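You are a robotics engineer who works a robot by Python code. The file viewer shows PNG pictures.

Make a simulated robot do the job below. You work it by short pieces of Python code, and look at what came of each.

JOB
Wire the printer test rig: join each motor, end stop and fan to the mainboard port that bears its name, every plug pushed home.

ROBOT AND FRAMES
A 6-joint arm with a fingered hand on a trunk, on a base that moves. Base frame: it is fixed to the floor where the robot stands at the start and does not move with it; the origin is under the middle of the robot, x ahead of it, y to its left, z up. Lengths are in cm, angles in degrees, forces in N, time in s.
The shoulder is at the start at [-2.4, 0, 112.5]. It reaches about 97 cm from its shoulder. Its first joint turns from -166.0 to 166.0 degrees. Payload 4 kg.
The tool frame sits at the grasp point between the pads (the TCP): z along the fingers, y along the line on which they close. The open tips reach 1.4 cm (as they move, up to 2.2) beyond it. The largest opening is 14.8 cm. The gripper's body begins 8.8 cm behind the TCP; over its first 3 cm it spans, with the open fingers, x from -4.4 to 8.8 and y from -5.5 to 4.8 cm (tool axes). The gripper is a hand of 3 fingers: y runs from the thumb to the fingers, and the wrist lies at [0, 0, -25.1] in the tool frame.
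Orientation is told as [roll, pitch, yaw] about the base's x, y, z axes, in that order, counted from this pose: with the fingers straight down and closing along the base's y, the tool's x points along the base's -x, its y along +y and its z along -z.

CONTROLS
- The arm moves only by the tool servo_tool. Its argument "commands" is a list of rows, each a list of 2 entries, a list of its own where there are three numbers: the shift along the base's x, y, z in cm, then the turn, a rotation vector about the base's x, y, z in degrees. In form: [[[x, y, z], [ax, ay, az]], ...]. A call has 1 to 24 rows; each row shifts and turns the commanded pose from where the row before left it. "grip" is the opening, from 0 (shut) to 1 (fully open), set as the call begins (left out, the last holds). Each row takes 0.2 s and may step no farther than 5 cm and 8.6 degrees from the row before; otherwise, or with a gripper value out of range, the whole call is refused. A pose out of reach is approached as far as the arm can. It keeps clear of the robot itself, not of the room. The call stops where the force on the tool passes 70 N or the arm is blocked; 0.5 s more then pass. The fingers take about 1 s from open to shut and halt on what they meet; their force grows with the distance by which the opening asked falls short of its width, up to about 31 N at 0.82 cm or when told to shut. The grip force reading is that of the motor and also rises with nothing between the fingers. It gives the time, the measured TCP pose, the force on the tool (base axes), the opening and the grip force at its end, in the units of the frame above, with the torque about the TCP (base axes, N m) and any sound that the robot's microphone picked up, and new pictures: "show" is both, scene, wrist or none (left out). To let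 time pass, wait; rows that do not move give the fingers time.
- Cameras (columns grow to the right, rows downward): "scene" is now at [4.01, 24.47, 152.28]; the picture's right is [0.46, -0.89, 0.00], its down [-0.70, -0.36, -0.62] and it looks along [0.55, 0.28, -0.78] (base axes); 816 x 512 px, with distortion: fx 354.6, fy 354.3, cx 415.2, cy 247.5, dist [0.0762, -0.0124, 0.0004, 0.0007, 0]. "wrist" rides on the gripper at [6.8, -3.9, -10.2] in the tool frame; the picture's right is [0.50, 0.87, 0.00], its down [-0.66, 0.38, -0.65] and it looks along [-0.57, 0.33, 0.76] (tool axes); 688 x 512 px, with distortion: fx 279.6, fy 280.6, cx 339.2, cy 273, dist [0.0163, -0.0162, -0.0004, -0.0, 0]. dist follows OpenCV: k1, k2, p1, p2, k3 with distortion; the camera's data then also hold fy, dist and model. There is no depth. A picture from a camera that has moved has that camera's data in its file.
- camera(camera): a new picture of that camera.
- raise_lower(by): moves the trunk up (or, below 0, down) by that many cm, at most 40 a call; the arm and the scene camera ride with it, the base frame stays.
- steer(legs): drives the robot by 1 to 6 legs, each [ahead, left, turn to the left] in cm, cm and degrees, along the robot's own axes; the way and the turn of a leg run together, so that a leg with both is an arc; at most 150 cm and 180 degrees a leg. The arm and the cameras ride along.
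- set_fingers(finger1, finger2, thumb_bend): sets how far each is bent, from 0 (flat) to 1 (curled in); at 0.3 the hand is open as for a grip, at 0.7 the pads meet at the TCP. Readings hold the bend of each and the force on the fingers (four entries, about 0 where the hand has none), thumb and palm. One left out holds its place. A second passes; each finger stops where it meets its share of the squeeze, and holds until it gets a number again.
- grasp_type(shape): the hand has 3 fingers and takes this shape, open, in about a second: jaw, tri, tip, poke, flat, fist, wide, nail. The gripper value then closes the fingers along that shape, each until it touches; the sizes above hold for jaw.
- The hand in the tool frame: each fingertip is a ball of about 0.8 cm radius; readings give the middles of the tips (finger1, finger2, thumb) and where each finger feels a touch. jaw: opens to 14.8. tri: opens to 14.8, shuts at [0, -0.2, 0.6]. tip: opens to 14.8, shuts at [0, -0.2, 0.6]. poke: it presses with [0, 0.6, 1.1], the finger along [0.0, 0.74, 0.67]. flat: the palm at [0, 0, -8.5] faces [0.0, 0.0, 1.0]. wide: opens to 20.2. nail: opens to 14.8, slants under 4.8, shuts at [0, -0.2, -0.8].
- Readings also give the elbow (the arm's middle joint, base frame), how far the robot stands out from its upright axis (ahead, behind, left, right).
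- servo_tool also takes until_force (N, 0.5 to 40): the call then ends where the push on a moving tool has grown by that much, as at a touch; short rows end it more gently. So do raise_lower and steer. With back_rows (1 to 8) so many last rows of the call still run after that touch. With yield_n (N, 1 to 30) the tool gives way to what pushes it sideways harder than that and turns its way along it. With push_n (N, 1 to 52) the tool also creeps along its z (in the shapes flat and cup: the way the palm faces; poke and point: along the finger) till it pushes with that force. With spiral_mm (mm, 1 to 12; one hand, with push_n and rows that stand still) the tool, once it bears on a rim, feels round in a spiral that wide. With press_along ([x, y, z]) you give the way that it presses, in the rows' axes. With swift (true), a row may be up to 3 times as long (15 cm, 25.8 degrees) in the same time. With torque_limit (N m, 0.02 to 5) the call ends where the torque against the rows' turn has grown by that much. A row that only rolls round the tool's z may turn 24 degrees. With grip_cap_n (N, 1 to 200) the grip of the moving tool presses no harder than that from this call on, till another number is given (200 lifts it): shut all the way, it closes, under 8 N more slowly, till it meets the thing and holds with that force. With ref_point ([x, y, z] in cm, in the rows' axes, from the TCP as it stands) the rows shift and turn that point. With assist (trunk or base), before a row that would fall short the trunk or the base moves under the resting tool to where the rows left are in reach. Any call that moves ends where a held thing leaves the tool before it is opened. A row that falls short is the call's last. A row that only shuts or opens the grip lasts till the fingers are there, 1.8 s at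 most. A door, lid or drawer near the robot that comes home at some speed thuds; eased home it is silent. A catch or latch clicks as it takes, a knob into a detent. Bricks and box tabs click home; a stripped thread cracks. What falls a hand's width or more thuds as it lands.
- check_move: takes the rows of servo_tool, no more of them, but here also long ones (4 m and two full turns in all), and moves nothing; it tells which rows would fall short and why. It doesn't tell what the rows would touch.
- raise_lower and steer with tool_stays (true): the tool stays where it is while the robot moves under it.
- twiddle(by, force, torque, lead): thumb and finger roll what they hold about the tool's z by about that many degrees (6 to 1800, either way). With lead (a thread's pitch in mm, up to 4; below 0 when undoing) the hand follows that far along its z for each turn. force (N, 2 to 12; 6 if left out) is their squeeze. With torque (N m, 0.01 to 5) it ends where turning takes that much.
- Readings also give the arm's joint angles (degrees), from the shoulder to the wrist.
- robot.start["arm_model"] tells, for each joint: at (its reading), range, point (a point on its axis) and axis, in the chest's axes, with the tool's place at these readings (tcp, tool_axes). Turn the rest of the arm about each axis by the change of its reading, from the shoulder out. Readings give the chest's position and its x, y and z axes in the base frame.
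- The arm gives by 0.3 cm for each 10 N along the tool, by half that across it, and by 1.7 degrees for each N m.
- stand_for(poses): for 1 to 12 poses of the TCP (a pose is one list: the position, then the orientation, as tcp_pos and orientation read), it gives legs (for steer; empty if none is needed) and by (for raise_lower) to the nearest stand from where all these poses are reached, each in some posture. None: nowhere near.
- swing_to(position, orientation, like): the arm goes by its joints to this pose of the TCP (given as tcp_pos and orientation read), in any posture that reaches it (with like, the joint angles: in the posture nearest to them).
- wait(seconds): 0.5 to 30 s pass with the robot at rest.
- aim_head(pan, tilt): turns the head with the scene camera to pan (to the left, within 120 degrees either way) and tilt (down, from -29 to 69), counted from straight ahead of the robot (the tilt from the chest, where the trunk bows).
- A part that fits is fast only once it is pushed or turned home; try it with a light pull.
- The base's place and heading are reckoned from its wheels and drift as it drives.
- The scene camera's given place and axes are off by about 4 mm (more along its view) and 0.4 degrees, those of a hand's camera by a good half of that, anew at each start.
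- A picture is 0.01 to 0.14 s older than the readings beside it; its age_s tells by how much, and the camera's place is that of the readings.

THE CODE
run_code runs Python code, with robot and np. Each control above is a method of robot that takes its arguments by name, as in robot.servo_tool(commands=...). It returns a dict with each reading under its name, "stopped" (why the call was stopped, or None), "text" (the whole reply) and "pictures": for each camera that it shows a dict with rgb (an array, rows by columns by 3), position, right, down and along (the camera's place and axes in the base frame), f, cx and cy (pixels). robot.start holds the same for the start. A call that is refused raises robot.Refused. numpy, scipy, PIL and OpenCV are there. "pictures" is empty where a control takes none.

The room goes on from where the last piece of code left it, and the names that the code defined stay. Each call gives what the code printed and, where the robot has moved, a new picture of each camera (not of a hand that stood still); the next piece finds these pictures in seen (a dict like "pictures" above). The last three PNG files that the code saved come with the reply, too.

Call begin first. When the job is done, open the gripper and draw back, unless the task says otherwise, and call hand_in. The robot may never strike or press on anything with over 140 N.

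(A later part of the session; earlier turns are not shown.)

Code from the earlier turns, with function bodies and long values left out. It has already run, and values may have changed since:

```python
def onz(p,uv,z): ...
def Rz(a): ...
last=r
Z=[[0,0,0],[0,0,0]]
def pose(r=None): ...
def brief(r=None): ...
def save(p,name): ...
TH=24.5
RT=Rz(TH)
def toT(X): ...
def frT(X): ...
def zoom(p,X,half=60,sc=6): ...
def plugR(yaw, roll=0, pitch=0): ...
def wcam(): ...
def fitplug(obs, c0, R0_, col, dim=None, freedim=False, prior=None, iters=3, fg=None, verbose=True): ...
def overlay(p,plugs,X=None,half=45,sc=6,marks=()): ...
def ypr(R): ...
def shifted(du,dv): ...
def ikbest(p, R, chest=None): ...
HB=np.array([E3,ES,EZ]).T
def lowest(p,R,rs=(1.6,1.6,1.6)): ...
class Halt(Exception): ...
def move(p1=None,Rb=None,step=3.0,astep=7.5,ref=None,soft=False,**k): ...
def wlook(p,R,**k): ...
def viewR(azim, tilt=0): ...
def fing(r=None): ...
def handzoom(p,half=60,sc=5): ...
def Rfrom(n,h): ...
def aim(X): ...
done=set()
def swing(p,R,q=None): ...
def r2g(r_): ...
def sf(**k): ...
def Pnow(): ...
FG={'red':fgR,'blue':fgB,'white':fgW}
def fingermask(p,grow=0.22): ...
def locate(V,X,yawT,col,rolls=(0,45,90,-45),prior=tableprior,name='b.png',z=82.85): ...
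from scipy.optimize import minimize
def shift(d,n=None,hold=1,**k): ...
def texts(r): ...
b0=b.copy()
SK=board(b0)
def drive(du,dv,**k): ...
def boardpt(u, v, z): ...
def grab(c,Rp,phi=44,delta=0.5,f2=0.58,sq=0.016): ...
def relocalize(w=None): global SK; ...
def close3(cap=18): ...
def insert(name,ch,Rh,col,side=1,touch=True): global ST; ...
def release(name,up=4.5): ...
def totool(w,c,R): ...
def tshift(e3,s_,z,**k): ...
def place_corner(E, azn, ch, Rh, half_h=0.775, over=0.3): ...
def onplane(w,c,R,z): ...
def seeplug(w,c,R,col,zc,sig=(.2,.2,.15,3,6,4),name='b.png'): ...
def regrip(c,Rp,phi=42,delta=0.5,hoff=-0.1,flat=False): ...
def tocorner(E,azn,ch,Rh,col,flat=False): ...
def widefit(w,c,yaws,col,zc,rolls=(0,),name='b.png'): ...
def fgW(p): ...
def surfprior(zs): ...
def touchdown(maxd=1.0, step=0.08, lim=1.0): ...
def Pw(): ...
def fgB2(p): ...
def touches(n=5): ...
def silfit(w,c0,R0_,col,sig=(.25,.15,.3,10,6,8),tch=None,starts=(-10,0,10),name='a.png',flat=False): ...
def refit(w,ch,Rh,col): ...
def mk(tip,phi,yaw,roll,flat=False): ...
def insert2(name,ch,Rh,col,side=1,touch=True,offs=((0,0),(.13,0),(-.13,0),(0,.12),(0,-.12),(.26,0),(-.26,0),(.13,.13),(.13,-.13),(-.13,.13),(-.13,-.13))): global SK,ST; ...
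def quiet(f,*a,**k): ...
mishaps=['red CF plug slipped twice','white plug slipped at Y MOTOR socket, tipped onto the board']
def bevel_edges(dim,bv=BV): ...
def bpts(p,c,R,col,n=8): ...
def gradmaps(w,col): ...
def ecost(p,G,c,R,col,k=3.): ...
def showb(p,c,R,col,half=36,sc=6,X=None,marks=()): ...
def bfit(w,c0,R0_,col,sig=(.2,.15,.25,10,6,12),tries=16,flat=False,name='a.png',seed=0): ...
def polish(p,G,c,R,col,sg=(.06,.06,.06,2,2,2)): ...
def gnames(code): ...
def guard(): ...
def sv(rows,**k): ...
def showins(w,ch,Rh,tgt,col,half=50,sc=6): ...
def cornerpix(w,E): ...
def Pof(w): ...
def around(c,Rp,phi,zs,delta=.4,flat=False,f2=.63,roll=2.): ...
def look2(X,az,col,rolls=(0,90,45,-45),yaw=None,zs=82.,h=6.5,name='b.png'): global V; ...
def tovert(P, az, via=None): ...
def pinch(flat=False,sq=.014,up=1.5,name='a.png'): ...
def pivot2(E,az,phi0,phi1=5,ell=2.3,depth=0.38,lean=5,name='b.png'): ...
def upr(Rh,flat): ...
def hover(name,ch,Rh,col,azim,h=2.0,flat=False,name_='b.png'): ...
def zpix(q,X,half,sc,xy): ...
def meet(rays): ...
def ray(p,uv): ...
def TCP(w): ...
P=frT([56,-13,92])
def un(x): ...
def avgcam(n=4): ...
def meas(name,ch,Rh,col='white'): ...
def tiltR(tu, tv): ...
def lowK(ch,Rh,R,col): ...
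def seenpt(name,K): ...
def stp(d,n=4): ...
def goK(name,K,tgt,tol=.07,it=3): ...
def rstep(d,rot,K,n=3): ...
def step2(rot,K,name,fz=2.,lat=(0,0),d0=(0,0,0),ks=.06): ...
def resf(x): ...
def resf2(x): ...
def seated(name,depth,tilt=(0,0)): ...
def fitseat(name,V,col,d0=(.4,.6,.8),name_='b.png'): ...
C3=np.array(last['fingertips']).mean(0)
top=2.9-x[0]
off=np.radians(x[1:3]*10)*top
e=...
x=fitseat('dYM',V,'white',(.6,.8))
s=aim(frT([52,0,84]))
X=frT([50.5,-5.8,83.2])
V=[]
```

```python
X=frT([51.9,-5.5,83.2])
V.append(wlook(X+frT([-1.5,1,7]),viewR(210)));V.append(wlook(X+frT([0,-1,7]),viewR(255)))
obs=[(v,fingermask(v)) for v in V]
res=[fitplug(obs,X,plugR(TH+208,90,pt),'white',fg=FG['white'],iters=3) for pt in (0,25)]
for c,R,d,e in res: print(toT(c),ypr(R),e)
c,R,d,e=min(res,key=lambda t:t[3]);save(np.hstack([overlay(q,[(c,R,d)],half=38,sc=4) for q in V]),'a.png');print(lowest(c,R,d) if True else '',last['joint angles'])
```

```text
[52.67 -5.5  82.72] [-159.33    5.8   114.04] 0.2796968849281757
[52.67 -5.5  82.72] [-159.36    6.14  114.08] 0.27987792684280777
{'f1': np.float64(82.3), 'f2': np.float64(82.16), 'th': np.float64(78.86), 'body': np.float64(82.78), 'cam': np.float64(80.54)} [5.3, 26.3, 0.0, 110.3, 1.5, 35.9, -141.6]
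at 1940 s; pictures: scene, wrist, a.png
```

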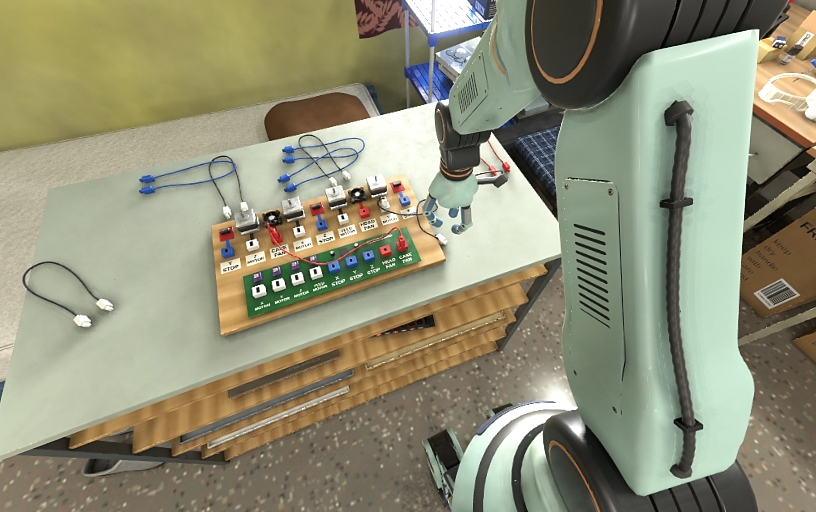

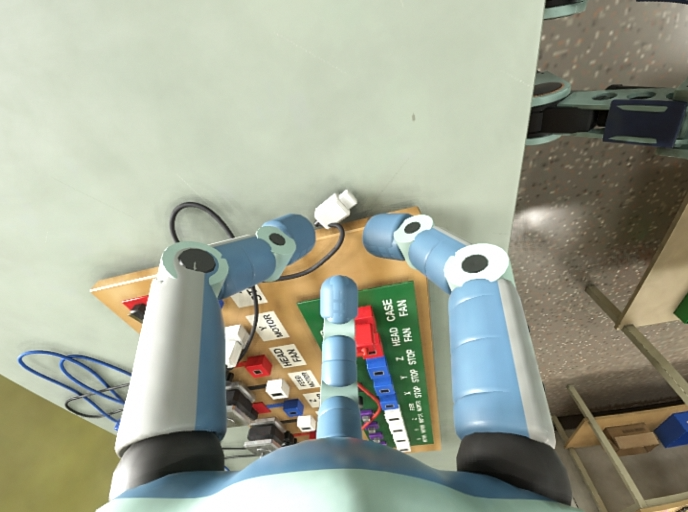

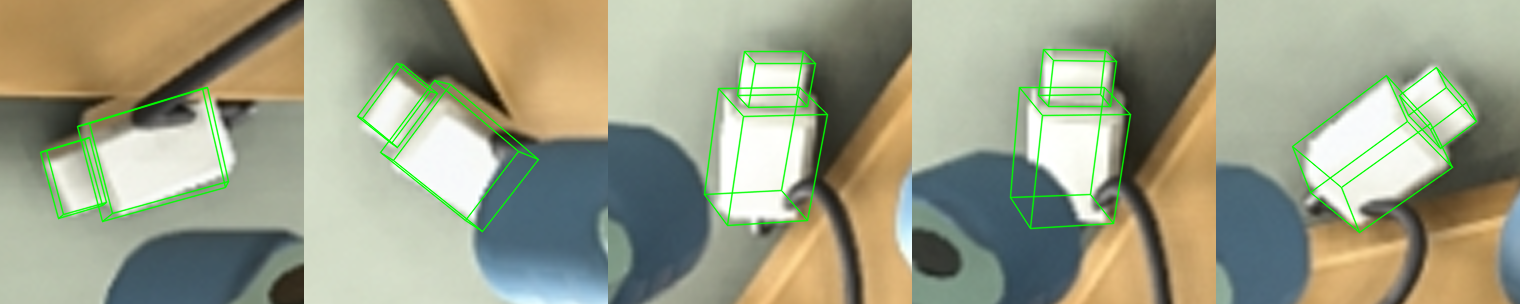

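```python
def flatprior(roll,zs=82.):
    return lambda c,R,d: surfprior(zs)(c,R,d)+[R[2,0]/.03,(R[2,2] if roll else R[2,1])/.03]
obs=[(v,fingermask(v)) for v in V[2:]]+[(V[0],fingermask(V[0]))]
c,R,d,e=fitplug(obs,c,plugR(TH+204,90),'white',fg=FG['white'],iters=3,prior=flatprior(90));print(toT(c),ypr(R),e)
print(toT(boardpt(52,-4.3,83.8)))
n=R[:,0];Pm=c+n*.4+frT([.39,-.92,0])*.35;Pm[2]=83.3
Rg=viewR(288,30);print(toT(Pm),ikbest(Pm,Rg),ikbest(Pm,Rg,shifted(0,-10)))
sf(finger1=.57,thumb_bend=.57,finger2=.5);fing();print(lowest(Pm-Rg@Pnow(),Rg) if False else '')
save(np.hstack([overlay(q,[(c,R,d)],half=38,sc=4) for q in V]),'a.png')
```

```text
[52.68 -5.46 82.59] [-157.7     1.26   91.75] 0.2640194369772445
[51.92 -4.2  83.8 ]
[52.44 -5.93 83.3 ] (array([ 16.,  45.,   0.,  95.,  32.,  56., 151.]), True) (array([  6.,  43.,   0.,  99.,  38.,  50., 156.]), True)
tips(e3,s,z) [[-1.66, -2.92, 0.64], [4.41, 0.1, 0.66], [-1.62, 2.89, 0.62]] touch [] ff [0.0, 0.1, 0.0, 0.0, 0.0, 0.0] gf 0.0 F [-0.7, -0.5, -0.4]

at 1940 s; pictures: scene, wrist, a.png
```

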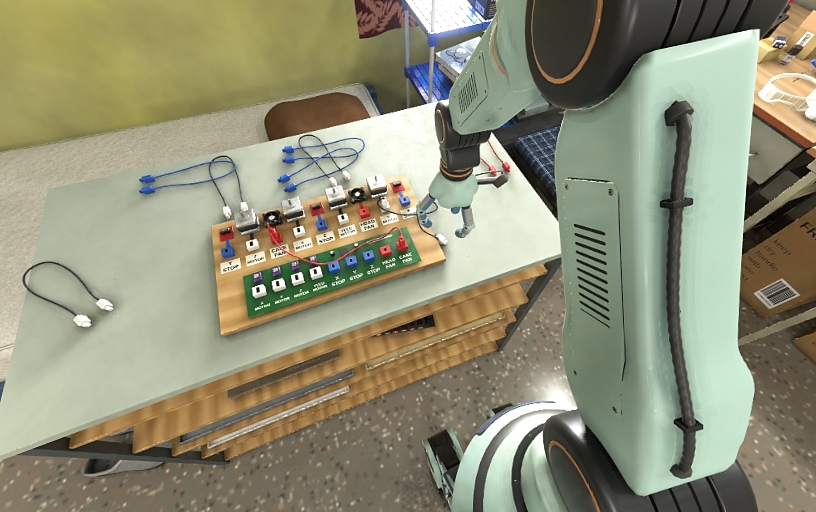

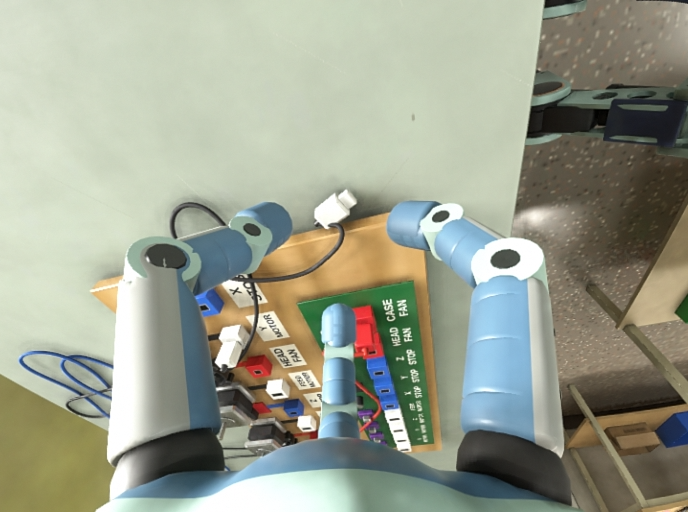

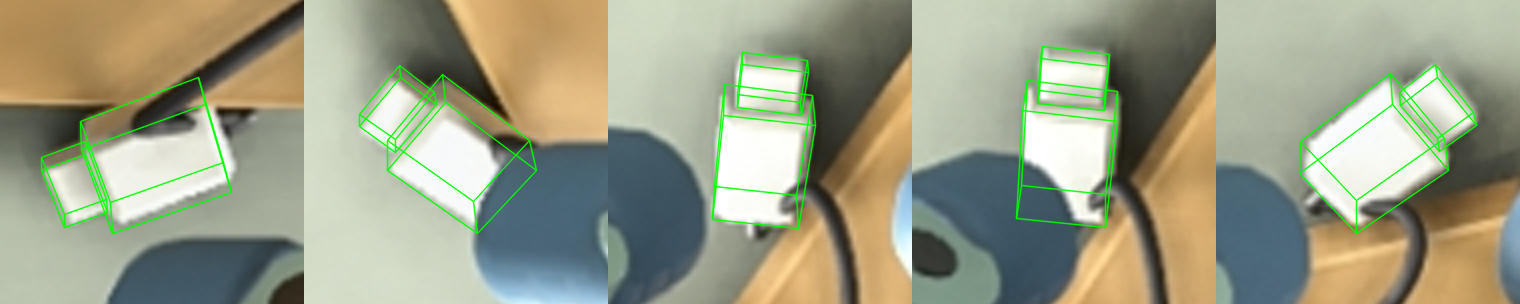

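```python
Pm=c+n*.4+frT([.39,-.92,0])*.42;Pm[2]=83.3
for a in (170,80,0): move(Pm+[0,0,10],viewR(a),step=3,astep=8.4)
sf(finger1=.6,thumb_bend=.6,finger2=.56);Pt=Pnow();fing()
Rg=viewR(290,28);move(Pm+[0,0,3.5]-Rg@Pt,Rg,step=2,astep=8)
w=relocalize();print(toT(Pof(w)-Pm),last['joint angles'])
move(Pm+[0,0,.9]-Rg@Pt,Rg,step=.7);w=wcam();print(toT(Pof(w)-Pm));fing()
save(overlay(w,[(c,R,d)],half=75,sc=6),'a.png')
```

```text
tips(e3,s,z) [[-1.29, -2.25, 0.59], [3.37, 0.01, 0.63], [-1.31, 2.33, 0.57]] touch [] ff [0.1, 0.1, 0.0, 0.0, 0.1, 0.0] gf 0.1 F [0.1, -0.8, 0.1]
few holes []
[ 0.03 -0.09  3.47] [15.1, 39.1, 0.0, 97.0, 28.9, 57.7, 153.9]
[-0.07 -0.03  0.97]
tips(e3,s,z) [[-1.29, -2.25, 0.59], [3.42, -0.1, 0.62], [-1.31, 2.33, 0.57]] touch [] ff [0.0, 0.0, 0.0, 0.1, 0.0, 0.0] gf 0.0 F [0.6, 0.3, 0.3]
at 1952 s; pictures: scene, wrist, a.png
```

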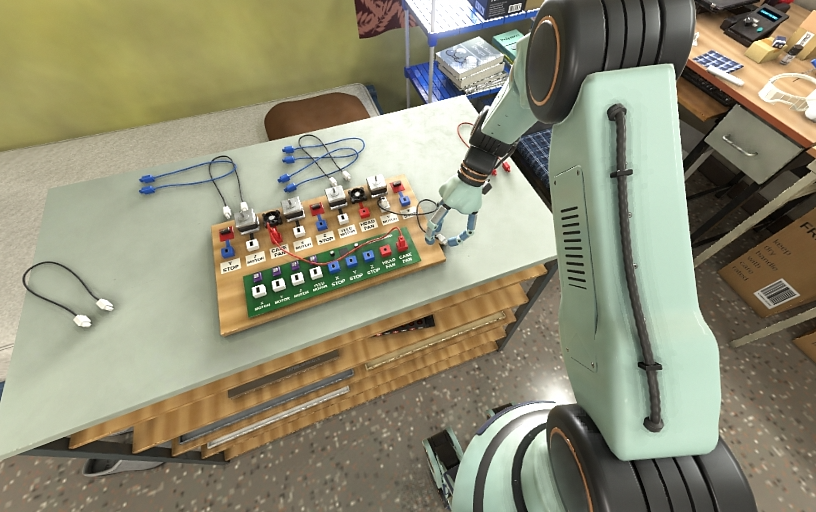

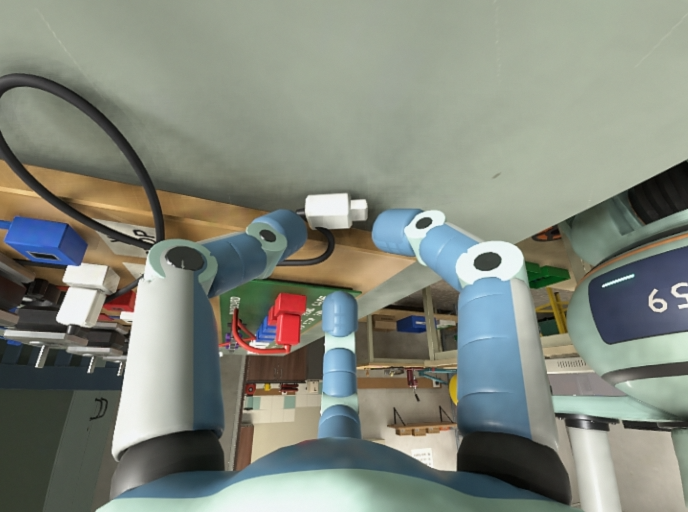

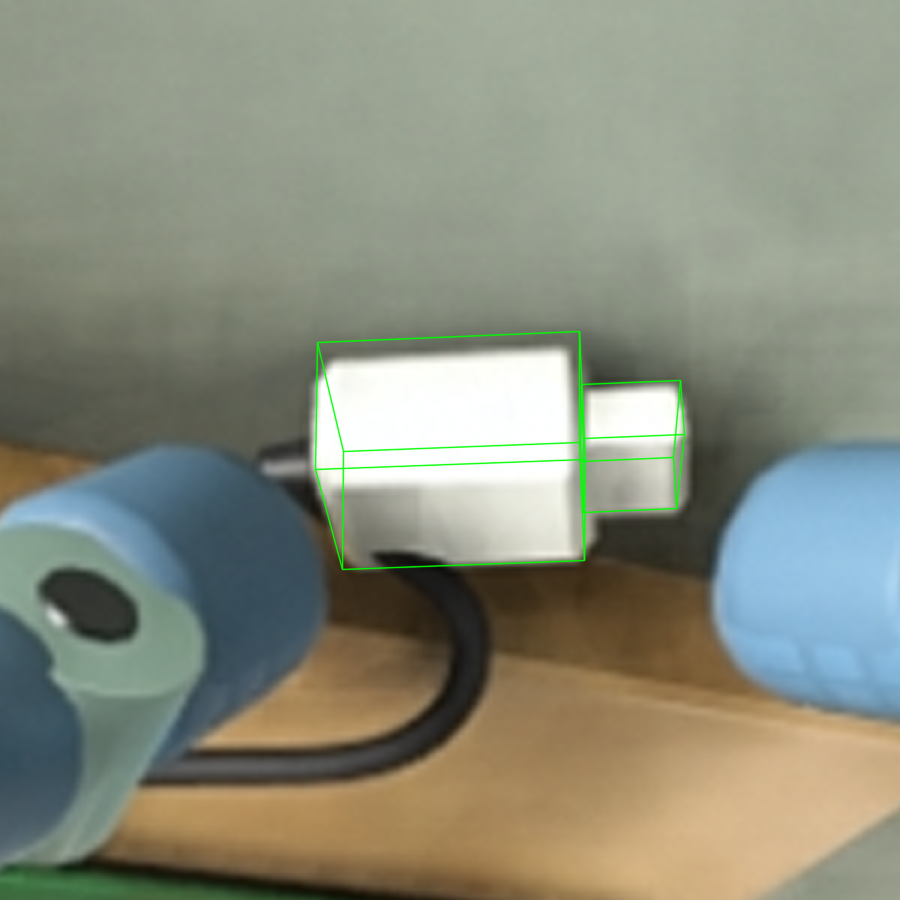

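```python
sf(finger1=.59,thumb_bend=.59)
shift(frT([.03,-.08,-.6]),n=3);d_,F=touchdown(.8,.1);print(d_,F,toT(Pw()));fing()
if d_: shift([0,0,.08])
g=[wcam()]
sf(finger1=.602,thumb_bend=.602);fing();sf(finger1=.612,thumb_bend=.612);fing();g.append(wcam())
shift(frT([-.2,-1.2,.05]),n=4);fing();g.append(wcam())
save(np.hstack([handzoom(q,60,4) for q in g]),'a.png')
```

```text
0.5 0.65 [52.52 -6.29 82.97]
tips(e3,s,z) [[-1.45, -2.47, 0.67], [3.42, -0.1, 0.62], [-1.43, 2.4, 0.64]] touch [None, None, [-1.94, 2.39, 1.53]] ff [0.0, 0.0, 0.0, 0.1, 1.6, 0.0] gf 0.7 F [0.5, -0.9, 2.5]
tips(e3,s,z) [[-1.33, -2.27, 0.56], [3.42, -0.1, 0.62], [-1.38, 2.25, 0.52]] touch [] ff [0.0, 0.0, 0.0, 0.0, 0.1, 0.1] gf 0.0 F [-0.5, 0.0, 0.1]
tips(e3,s,z) [[-1.24, -2.07, 0.63], [3.42, -0.1, 0.62], [-1.27, 2.15, 0.61]] touch [] ff [0.0, 0.1, 0.1, 0.1, 0.1, 0.0] gf 0.1 F [0.2, 0.7, -0.1]
tips(e3,s,z) [[-1.24, -2.07, 0.63], [3.42, -0.1, 0.62], [-1.27, 2.15, 0.61]] touch [] ff [0.0, 0.0, 0.1, 0.0, 0.0, 0.0] gf 0.0 F [0.5, 0.3, -0.3]
at 1962 s; pictures: scene, wrist, a.png
```

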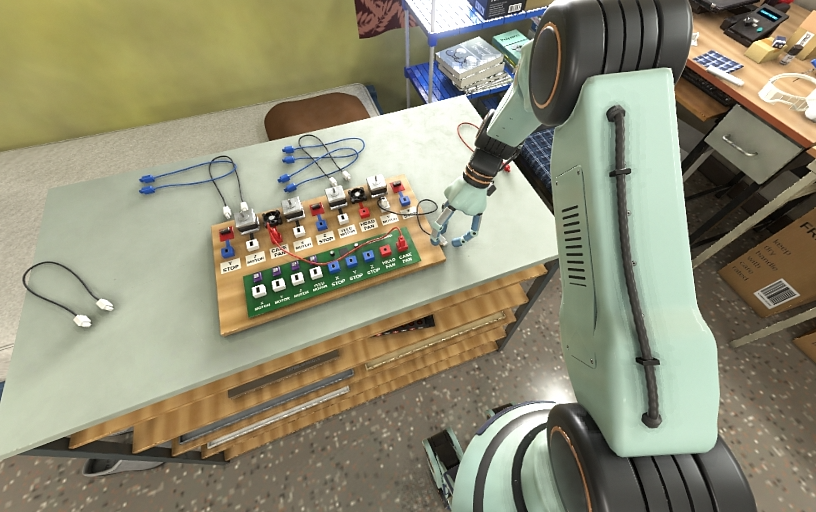

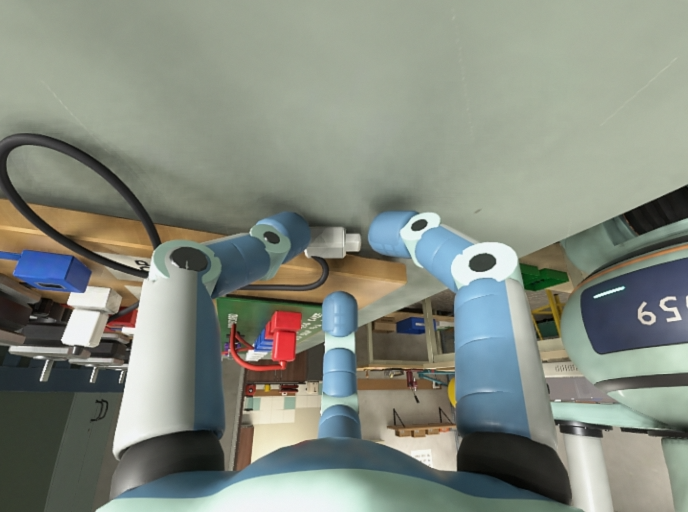

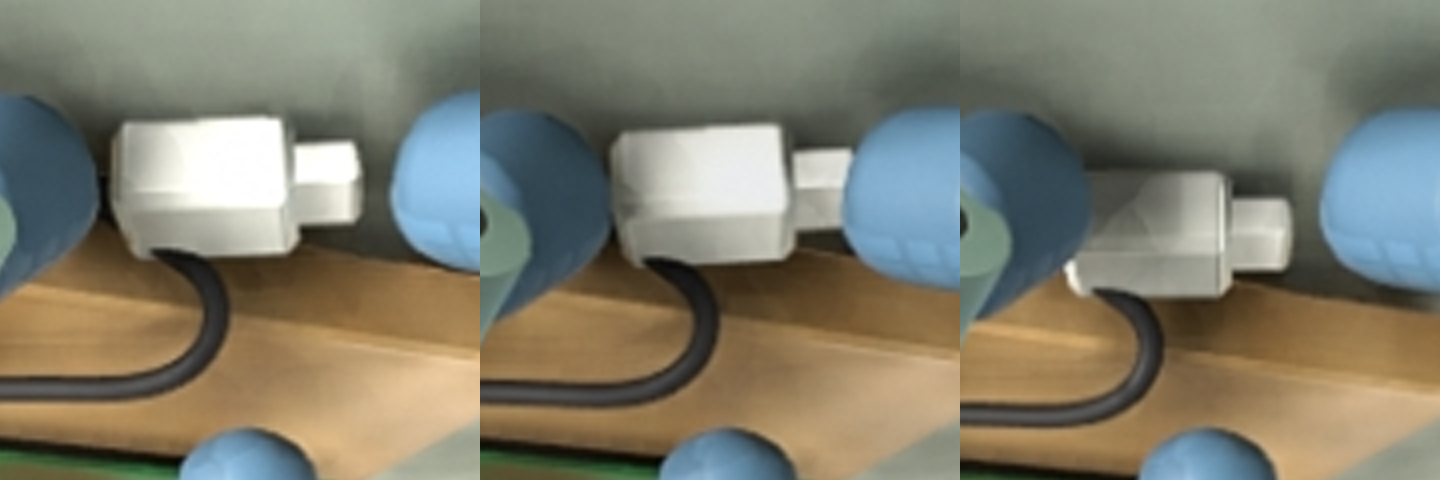

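```python
sf(finger1=.585,thumb_bend=.585);w=wcam()
c,R,d,e=fitplug([(w,fingermask(w))],c,R,'white',fg=FG['white'],iters=3,prior=flatprior(90));print(toT(c),ypr(R),e,toT(Pof(w)))
n=R[:,0];Pm=c+n*.4+frT([.39,-.92,0])*.15;Pm[2]=Pof(w)[2]-.05
sf(finger1=.598,thumb_bend=.598)
shift(Pm-Pw(),n=4);fing();g=[overlay(w,[(c,R,d)],half=60,sc=4),handzoom(wcam(),60,4)]
sf(finger1=.612,thumb_bend=.612);fing();sf(finger1=.627,thumb_bend=.627);fing();g.append(handzoom(wcam(),60,4))
save(np.hstack(g),'a.png')
```

```text
[52.23 -5.06 82.43] [-153.75    0.01   92.19] 0.34292905984264566 [52.4  -7.54 83.  ]
tips(e3,s,z) [[-1.46, -2.48, 0.57], [3.42, -0.1, 0.62], [-1.42, 2.47, 0.68]] touch [None, None, [-1.26, 2.72, 1.43]] ff [0.2, 0.1, 0.0, 0.0, 9.7, 0.0] gf 5.1 F [3.1, -8.0, 1.1]
tips(e3,s,z) [[-1.04, -1.68, 0.49], [3.42, -0.1, 0.62], [-1.02, 1.87, -0.01]] touch [[-1.16, -1.5, 0.81], None, [-0.79, 1.92, 0.87]] ff [4.0, 0.0, 0.1, 0.0, 5.5, 0.0] gf 5.0 F [-0.5, -5.0, 3.0]
tips(e3,s,z) [[-1.29, -1.98, 0.52], [3.42, -0.1, 0.62], [-1.48, 2.55, 0.2]] touch [None, None, [-1.07, 2.93, 1.13]] ff [0.0, 0.0, 0.0, 0.0, 4.5, 0.0] gf 2.1 F [1.1, -5.0, -0.7]
at 1968 s; pictures: scene, wrist, a.png
```

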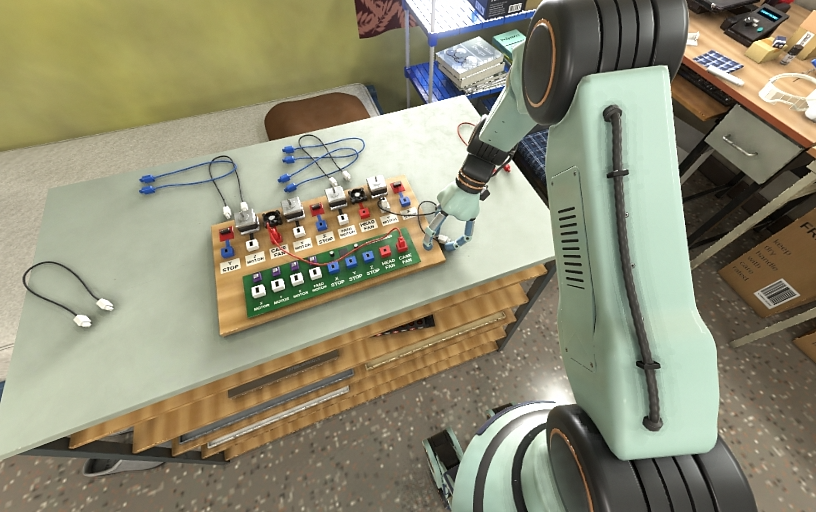

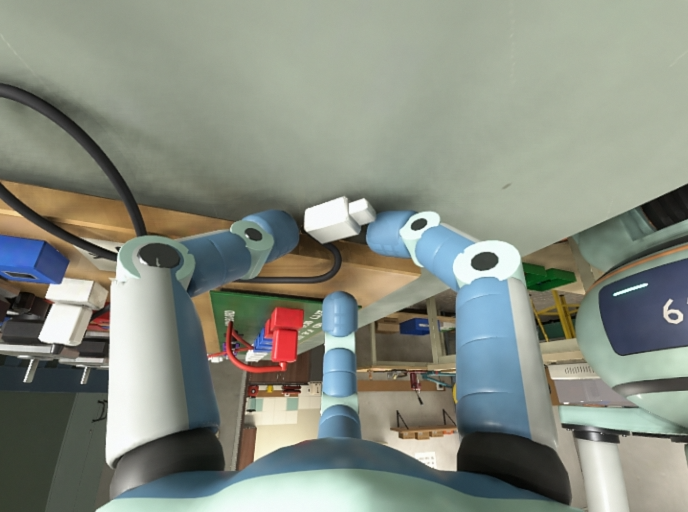

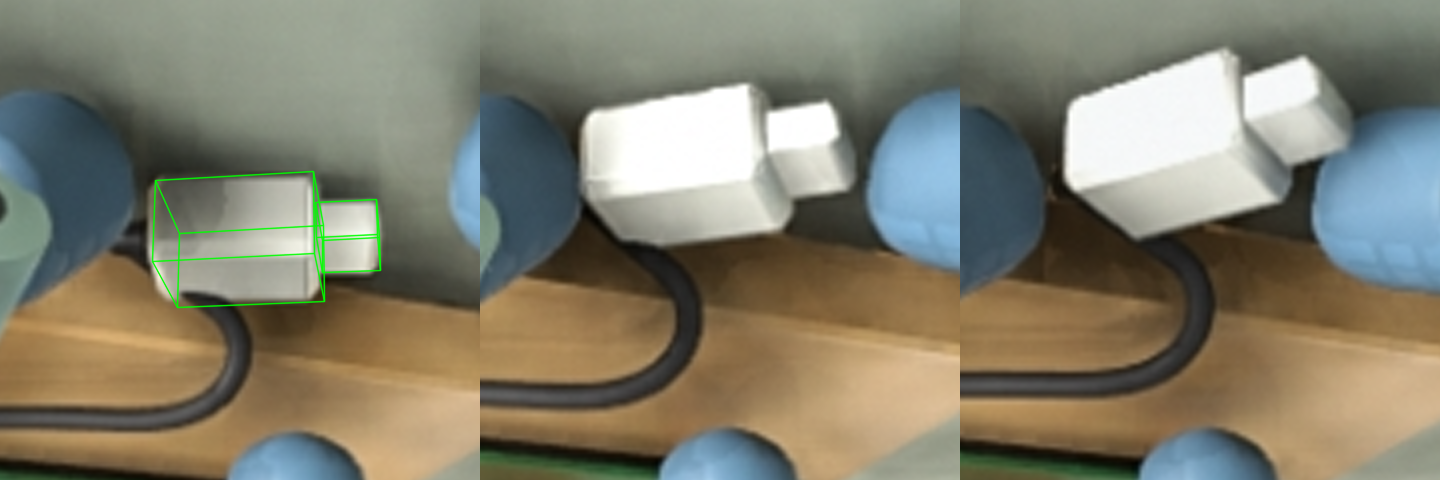

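```python
mishaps.append('thumb pressed board right edge ~8 N while trying to draw plug A away')
shift(frT([0,-.45,.1]),n=3);sf(finger1=.6,thumb_bend=.6);shift([0,0,3],n=4);fing()
X=frT([52.6,-6,82.6]);V=[wcam()]
V.append(wlook(X+[0,0,6.5],viewR(330)))
obs=[(v,fingermask(v)) for v in V]
c,R,d,e=fitplug(obs,X,plugR(TH+232,90),'white',fg=FG['white'],iters=3,prior=flatprior(90));print(toT(c),ypr(R),e)
save(np.hstack([overlay(q,[(c,R,d)],half=50,sc=5) for q in V]),'a.png');brief()
```

```text
tips(e3,s,z) [[-1.37, -2.29, 0.55], [3.42, -0.1, 0.62], [-1.36, 2.36, 0.57]] touch [] ff [0.1, 0.1, 0.1, 0.0, 0.1, 0.0] gf 0.2 F [0.4, -0.3, 0.8]
[52.34 -5.74 82.46] [-134.75    1.1    88.08] 0.18204281014983092
t 1973.6 p [50.15, 16.52, 88.97] o [0.1, 0.2, 144.3] F [0.8, 0.6, 0.1] w 3.1 ff [0.1, 0.0, 0.0, 0.0, 0.0, 0.0] J [4.1, 28.6, 0.0, 109.4, 0.6, 34.3, 145.1]
at 1974 s; pictures: scene, wrist, a.png
```

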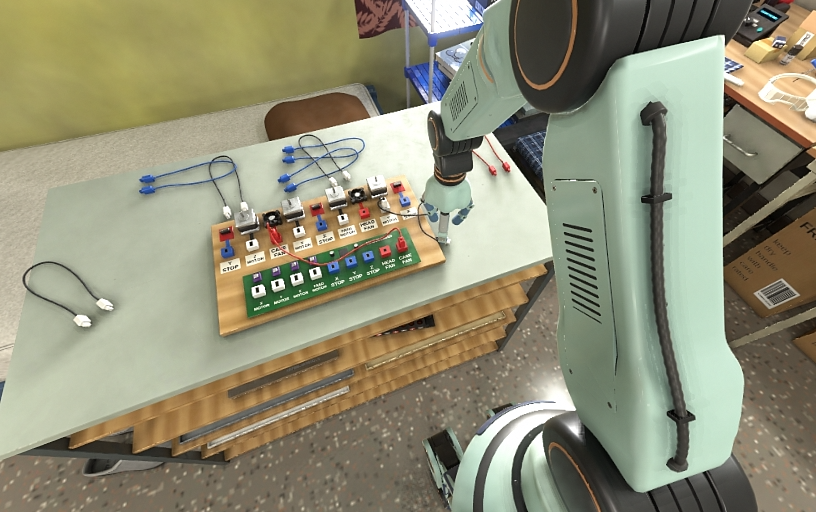

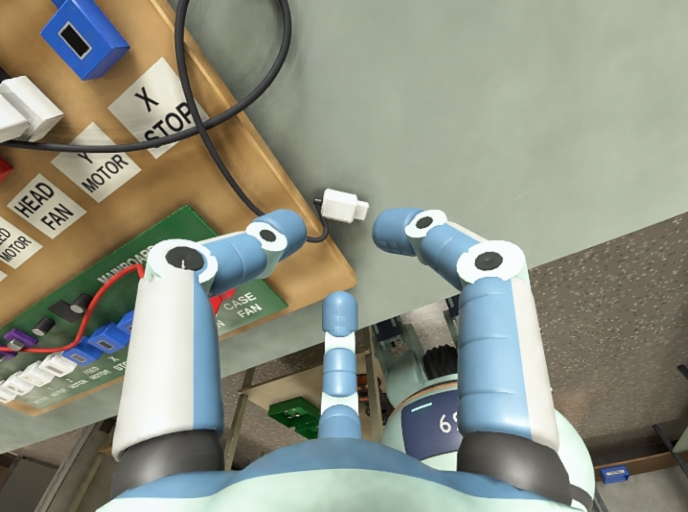

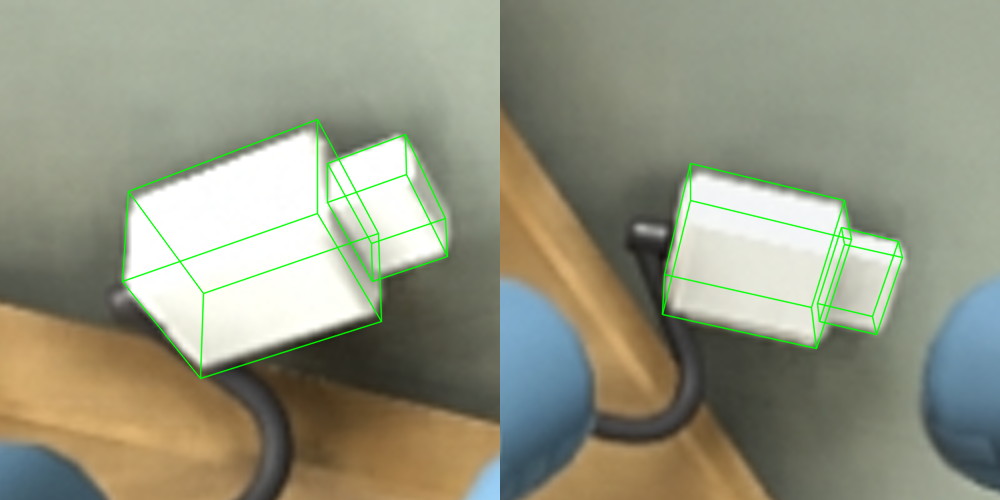

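```python
n=R[:,0];Pm=c+n*.72;Pm[2]=83.3
for a in (50,140,230): move(Pm+[0,0,9],viewR(a),step=3,astep=8.4)
sf(finger1=.625,thumb_bend=.625,finger2=.5);Pt=Pnow();fing()
Rg=viewR(229,27);move(Pm+[0,0,3]-Rg@Pt,Rg,step=2,astep=8);print(last['joint angles'])
move(Pm+[0,0,.7]-Rg@Pt,Rg,step=.7);w=wcam();print(toT(Pof(w)-Pm))
cc,RR,_,e=fitplug([(w,fingermask(w))],c,R,'white',fg=FG['white'],iters=2,prior=lambda c_,R_,d_:flatprior(90)(c_,R_,d_)+[(c_[2]-82.5)/.01]);print(toT(cc),ypr(RR))
save(overlay(w,[(c,R,d)],half=60,sc=6),'a.png');fing()
```

```text
tips(e3,s,z) [[-1.17, -2.0, 0.63], [4.51, 0.05, 0.53], [-1.19, 1.94, 0.49]] touch [] ff [0.0, 0.0, 0.0, 0.1, 0.0, 0.0] gf 0.1 F [-0.5, 0.1, 0.1]
[16.3, 29.7, 0.0, 121.0, 71.7, 28.2, 168.1]
[ 0.02 -0.09  0.69]
[52.38 -5.74 82.5 ] [-133.95   -0.73   90.36]
tips(e3,s,z) [[-1.17, -2.0, 0.63], [4.51, 0.05, 0.53], [-1.19, 1.94, 0.49]] touch [] ff [0.1, 0.0, 0.1, 0.0, 0.0, 0.0] gf 0.1 F [0.8, 0.1, 1.1]
at 1993 s; pictures: scene, wrist, a.png
```

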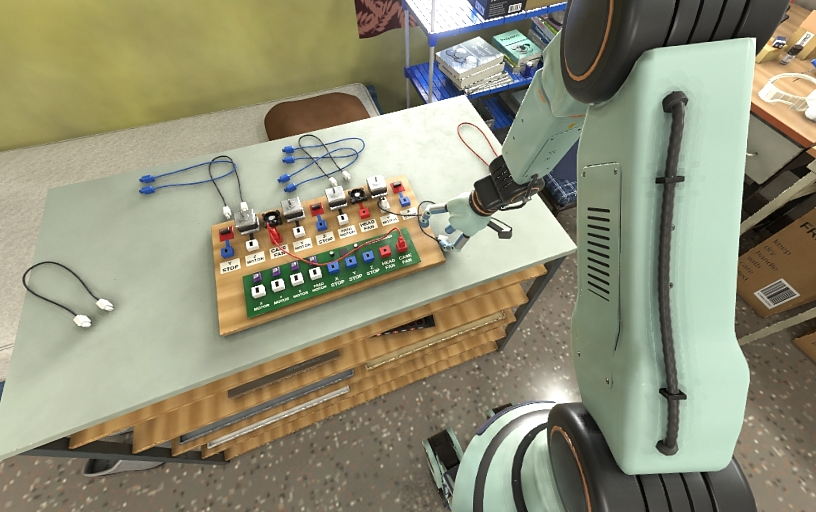

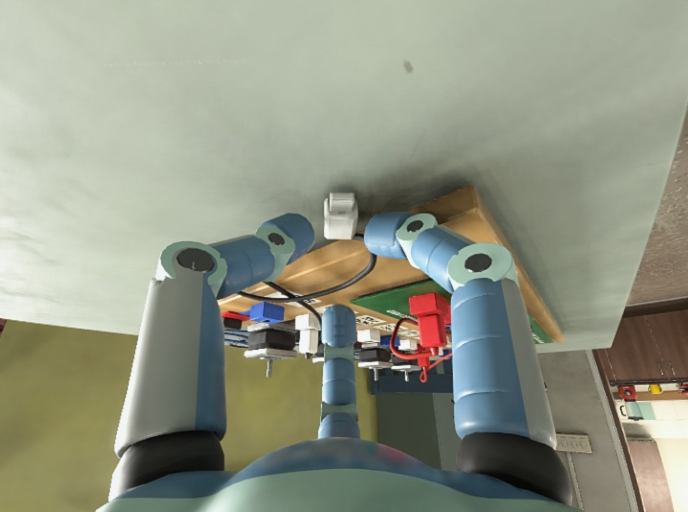

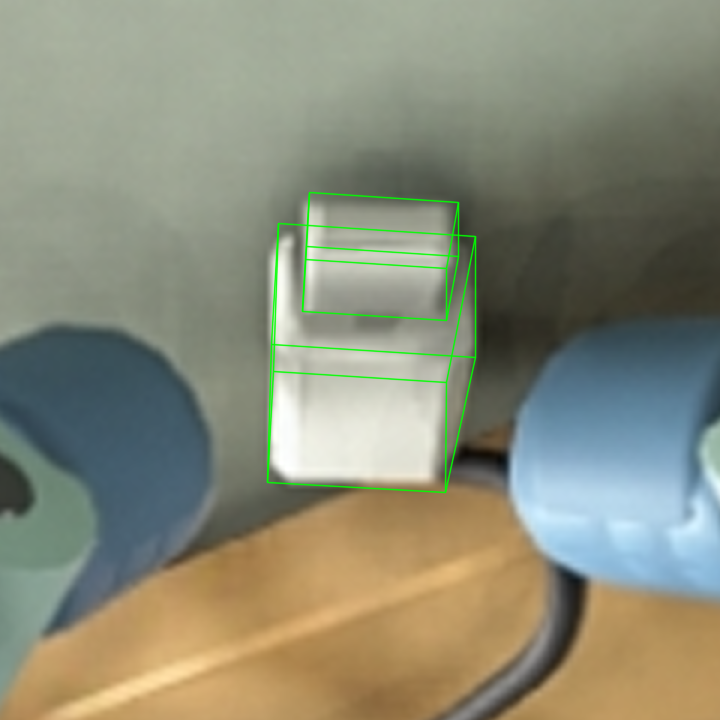

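```python
sf(finger1=.632,thumb_bend=.632)
shift([0,0,-.6],n=3);d_,F=touchdown(.8,.08);print(d_,F,toT(Pw()));fing()
if d_: shift([0,0,.05])
pinch(True,up=.5)
shift(frT([1.5,-8,0]),n=10);fing();w=wcam();brief()
save(w['rgb'],'b.png')
```

```text
0.48 0.43 [51.85 -6.24 82.98]
tips(e3,s,z) [[-1.02, -1.78, 0.63], [4.51, 0.05, 0.53], [-1.05, 1.76, 0.6]] touch [None, None, [-1.62, 1.74, 1.47]] ff [0.0, 0.0, 0.1, 0.0, 1.3, 0.0] gf 1.1 F [-1.3, -1.1, 1.3]
tips(e3,s,z) [[-0.68, -1.44, 0.7], [4.51, 0.05, 0.53], [-0.78, 1.4, 0.65]] touch [[-0.9, -0.81, 0.66], None, [-0.82, 0.91, 0.74]] ff [5.7, 0.0, 0.0, 0.1, 5.6, 0.0] gf 5.4 F [0.3, 0.4, -0.1]
tips(e3,s,z) [[-0.68, -1.44, 0.7], [4.51, 0.05, 0.53], [-0.78, 1.4, 0.65]] touch [[-0.77, -0.9, 0.73], None, [-0.86, 0.87, 0.68]] ff [5.7, 0.0, 0.0, 0.0, 5.6, 0.0] gf 5.4 F [0.3, 0.4, 1.1]
t 2006.6 p [54.63, 9.58, 84.71] o [14.6, -23.0, 40.4] F [0.3, 0.4, 1.1] w 1.23 ff [5.7, 0.0, 0.0, 0.0, 5.6, 0.0] J [25.6, 36.8, 0.0, 111.9, 62.7, 33.6, 169.0]
at 2007 s; pictures: scene, wrist, a.png, b.png
```

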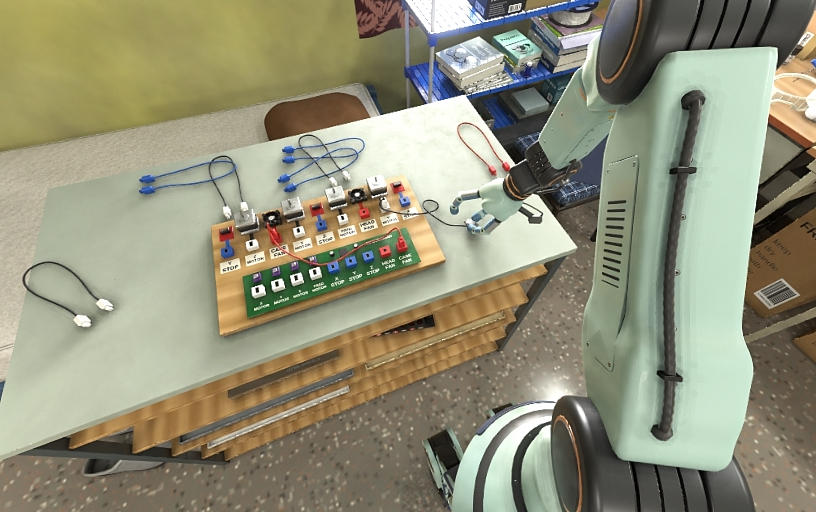

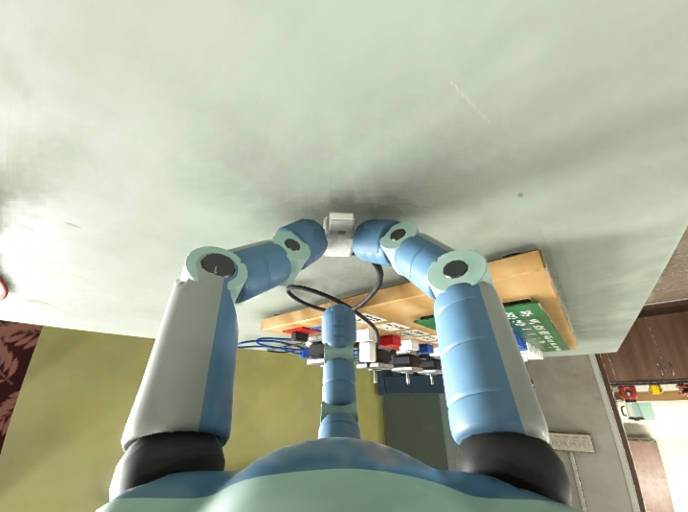

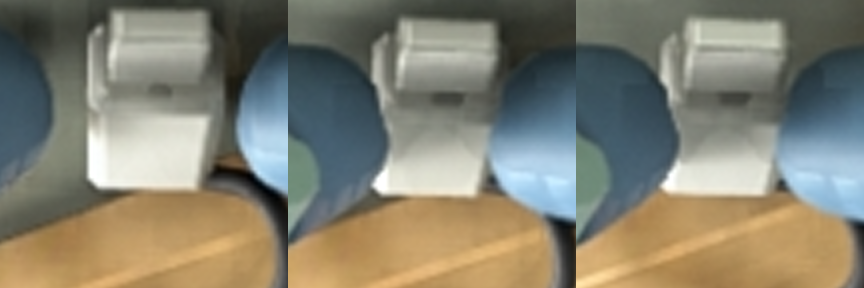

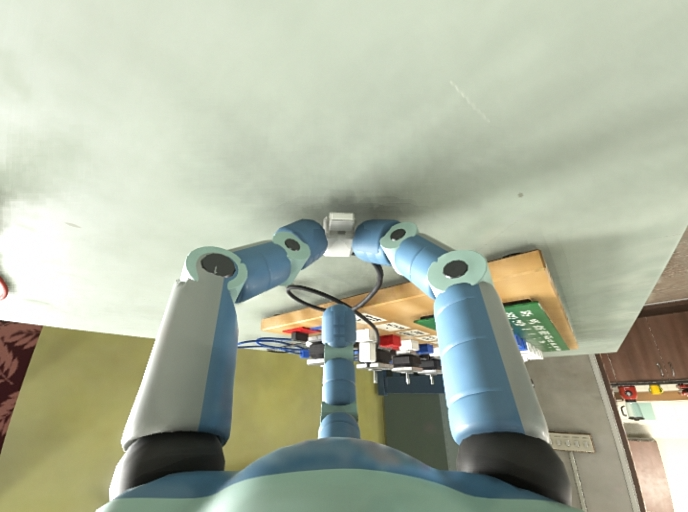

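```python
move(pose()[0]+frT([.5,-5.5,0]),step=.8);fing()
def setdown(b=.625):
    for i in range(12):
        r=sv([[[0,0,-.07],[0,0,0]],Z,Z,Z])
        if r['mean force'][2]>.7: break
    shift([0,0,.1]);sf(finger1=b,thumb_bend=b);P=Pw();shift([0,0,3],n=4);return P
P=setdown();print(toT(P));X=P-frT([-.5,-.5,0]);X[2]=82.6
V=[wcam()]
move(X+[0,0,8],viewR(300,10),step=2,astep=7);V.append(wlook(X+[0,0,6.5],viewR(350)));V.append(wlook(X+[0,0,6.5],viewR(50)))
c,R=locate(V[1:],X,229,'white',rolls=(90,0),prior=surfprior(82.));brief()
```

```text
Traceback (most recent call last):
  File "code223", line 1, in <module>
    move(pose()[0]+frT([.5,-5.5,0]),step=.8);fing()
    ~~~~^^^^^^^^^^^^^^^^^^^^^^^^^^^^^^^^^^^^
  File "code22", line 39, in move
    raise Halt('infeasible %s'%why)
Halt: infeasible [('joint', 6, array([ 30.,  39.,   0., 107.,  58.,  37., 171.])), ('joint', 6, array([ 26.,  37.,   0., 112.,  62.,  34., 177.]))]
at 2007 s; pictures: none, as the robot has not moved
```

```python
p,Rc=pose();Pt=Pnow();Rn=Rz(6)@Rc
move(p+Rc@Pt+frT([.5,-6.5,0])-Rn@Pt,Rn,ref=Pt,step=.8);fing()
def setdown(b=.625):
    for i in range(12):
        r=sv([[[0,0,-.07],[0,0,0]],Z,Z,Z])
        if r['mean force'][2]>.7: break
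    shift([0,0,.1]);sf(finger1=b,thumb_bend=b);P=Pw();shift([0,0,3],n=4);return P
P=setdown();print(toT(P));X=P+frT([.4,.55,0]);X[2]=82.6
V=[wcam()]
move(X+[0,0,8],viewR(270,27),step=2,astep=7);move(X+[0,0,8],viewR(320,10),step=2,astep=7);V.append(wlook(X+[0,0,6.5],viewR(340)));V.append(wlook(X+[0,0,6.5],viewR(50)))
c,R=locate(V[1:],X,232,'white',rolls=(90,0),prior=surfprior(82.));brief()
```

```text
tips(e3,s,z) [[-0.68, -1.44, 0.7], [4.51, 0.05, 0.53], [-0.78, 1.4, 0.65]] touch [[-0.71, -0.77, 0.72], None, [-0.83, 0.82, 0.68]] ff [5.6, 0.1, 0.0, 0.0, 5.5, 0.1] gf 5.7 F [0.0, 0.3, 0.6]
[ 53.84 -20.93  83.07]
Traceback (most recent call last):
  File "code224", line 10, in <module>
    move(X+[0,0,8],viewR(270,27),step=2,astep=7);move(X+[0,0,8],viewR(320,10),step=2,astep=7);V.append(wlook(X+[0,0,6.5],viewR(340)));V.append(wlook(X+[0,0,6.5],viewR(50)))
    ~~~~^^^^^^^^^^^^^^^^^^^^^^^^^^^^^^^^^^^^^^^^
  File "code22", line 39, in move
    raise Halt('infeasible %s'%why)
Halt: infeasible [('joint', 6, array([ 32.,  39.,   0.,  99.,  44.,  47., 171.])), ('joint', 6, array([ 32.,  38.,   0., 102.,  48.,  44., 180.]))]
at 2019 s; pictures: scene, wrist
```

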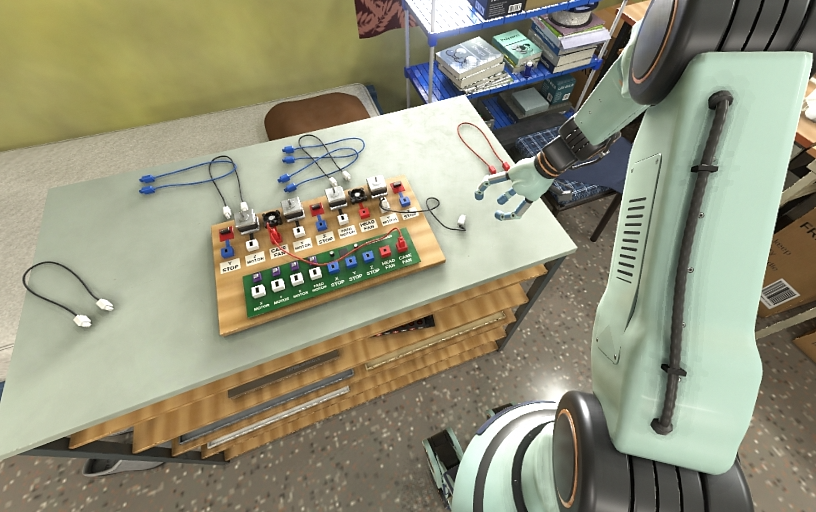

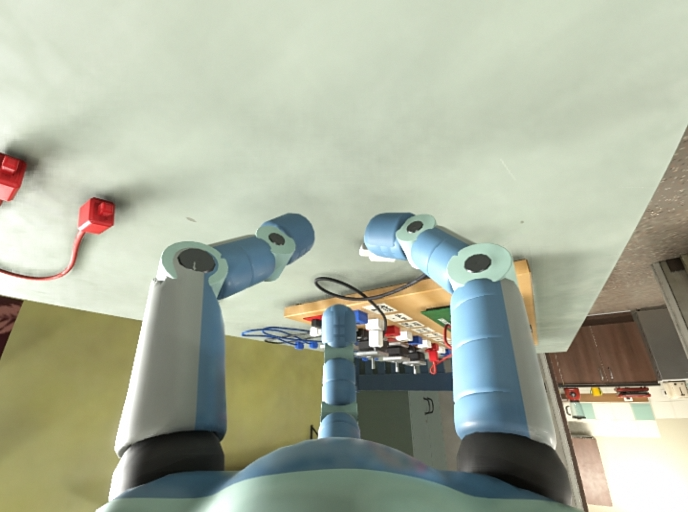

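```python
def goto(p,R,zsafe=98.,**k):
    # empty hand: straight if the joints allow, else up, round by the joints, and down
    try: return move(p,R,**k)
    except Halt as h:
        if 'infeasible' not in str(h): raise
    p0=pose()[0]
    if p0[2]<zsafe-.5: move([p0[0],p0[1],zsafe],step=3)
    p1=np.array([p[0],p[1],max(zsafe,p[2])]);swing(p1,R);return move(p,R,**k)
def scenept(X,half=60,sc=6,name='c.png'):
    s=aim(X);im,(x0,y0,_)=zoom(s,X,half,sc)
    if name: save(im,name)
    return s
s=seen['scene'];X=onz(s,(461,221),82.7);print(toT(X))
V=[]
for a in (20,100): goto(X+[0,0,6.5],viewR(a),step=3,astep=8.4);V.append(wcam())
save(np.hstack([zoom(q,X,70,4)[0] for q in V]),'a.png');brief()
```

```text
[ 55.34 -12.13  82.7 ]
t 2026.3 p [55.37, 12.05, 89.27] o [0.0, 0.0, -85.2] F [0.9, -0.3, -0.4] w 2.42 ff [0.0, 0.0, 0.1, 0.0, 0.0, 0.0] J [10.8, 32.3, 0.0, 101.2, 2.2, 39.0, 6.7]
at 2026 s; pictures: scene, wrist, a.png
```

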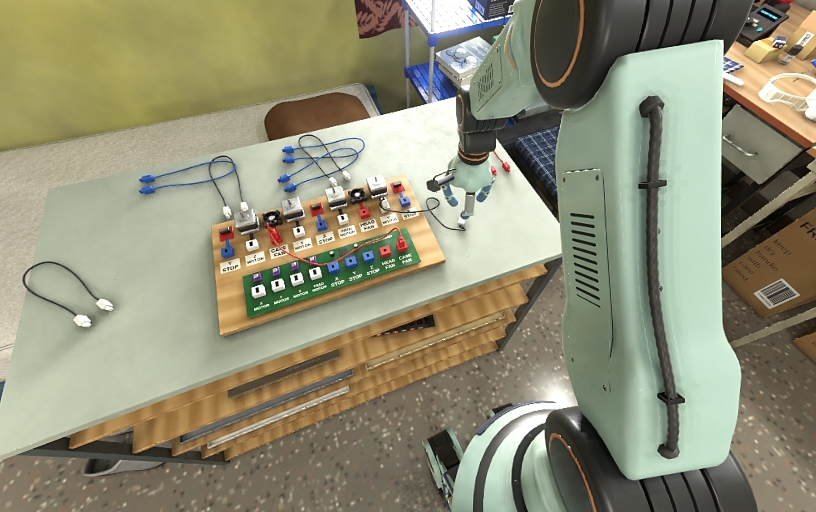

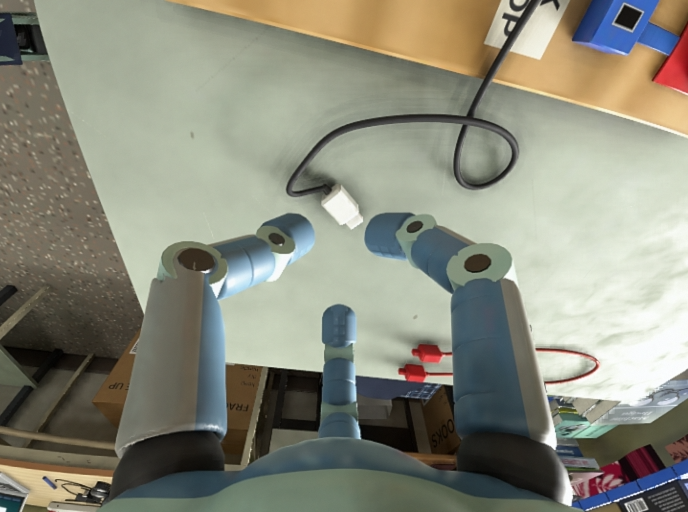

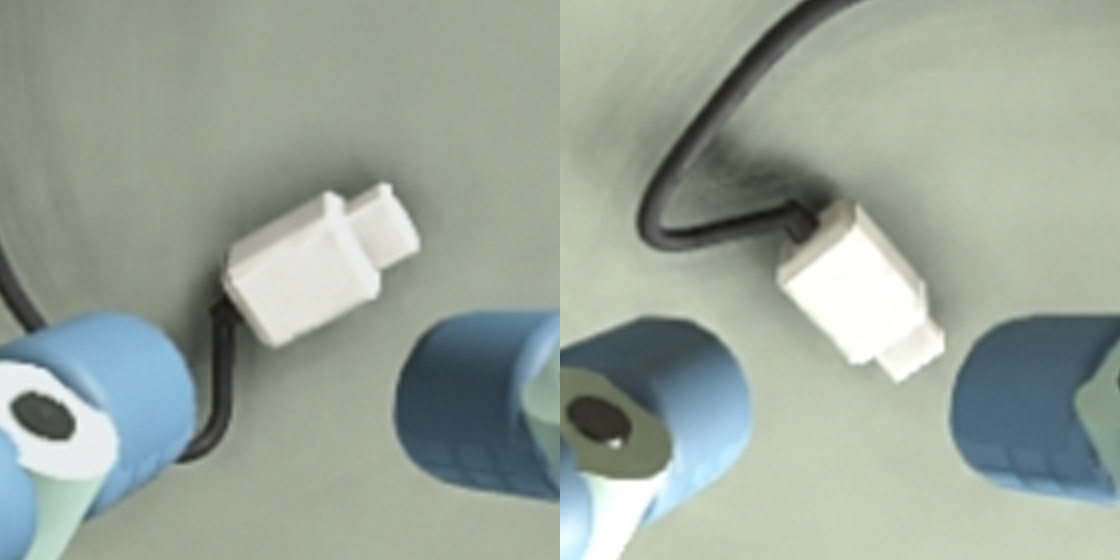

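```python
c,R=locate(V,X,315,'white',rolls=(90,),prior=flatprior(90))
print(last['bend'],robot.start['arm_model'].keys() if isinstance(robot.start['arm_model'],dict) else '')
```

```text
plug [ 55.57 -12.31  82.43] ypr [-39.9    0.    89.51] [(89, 0.174)]
[0.62, 0.5, 0.62] dict_keys(['at', 'range', 'point', 'axis', 'slides', 'tcp', 'tool_axes'])
at 2026 s; pictures: b.png
```

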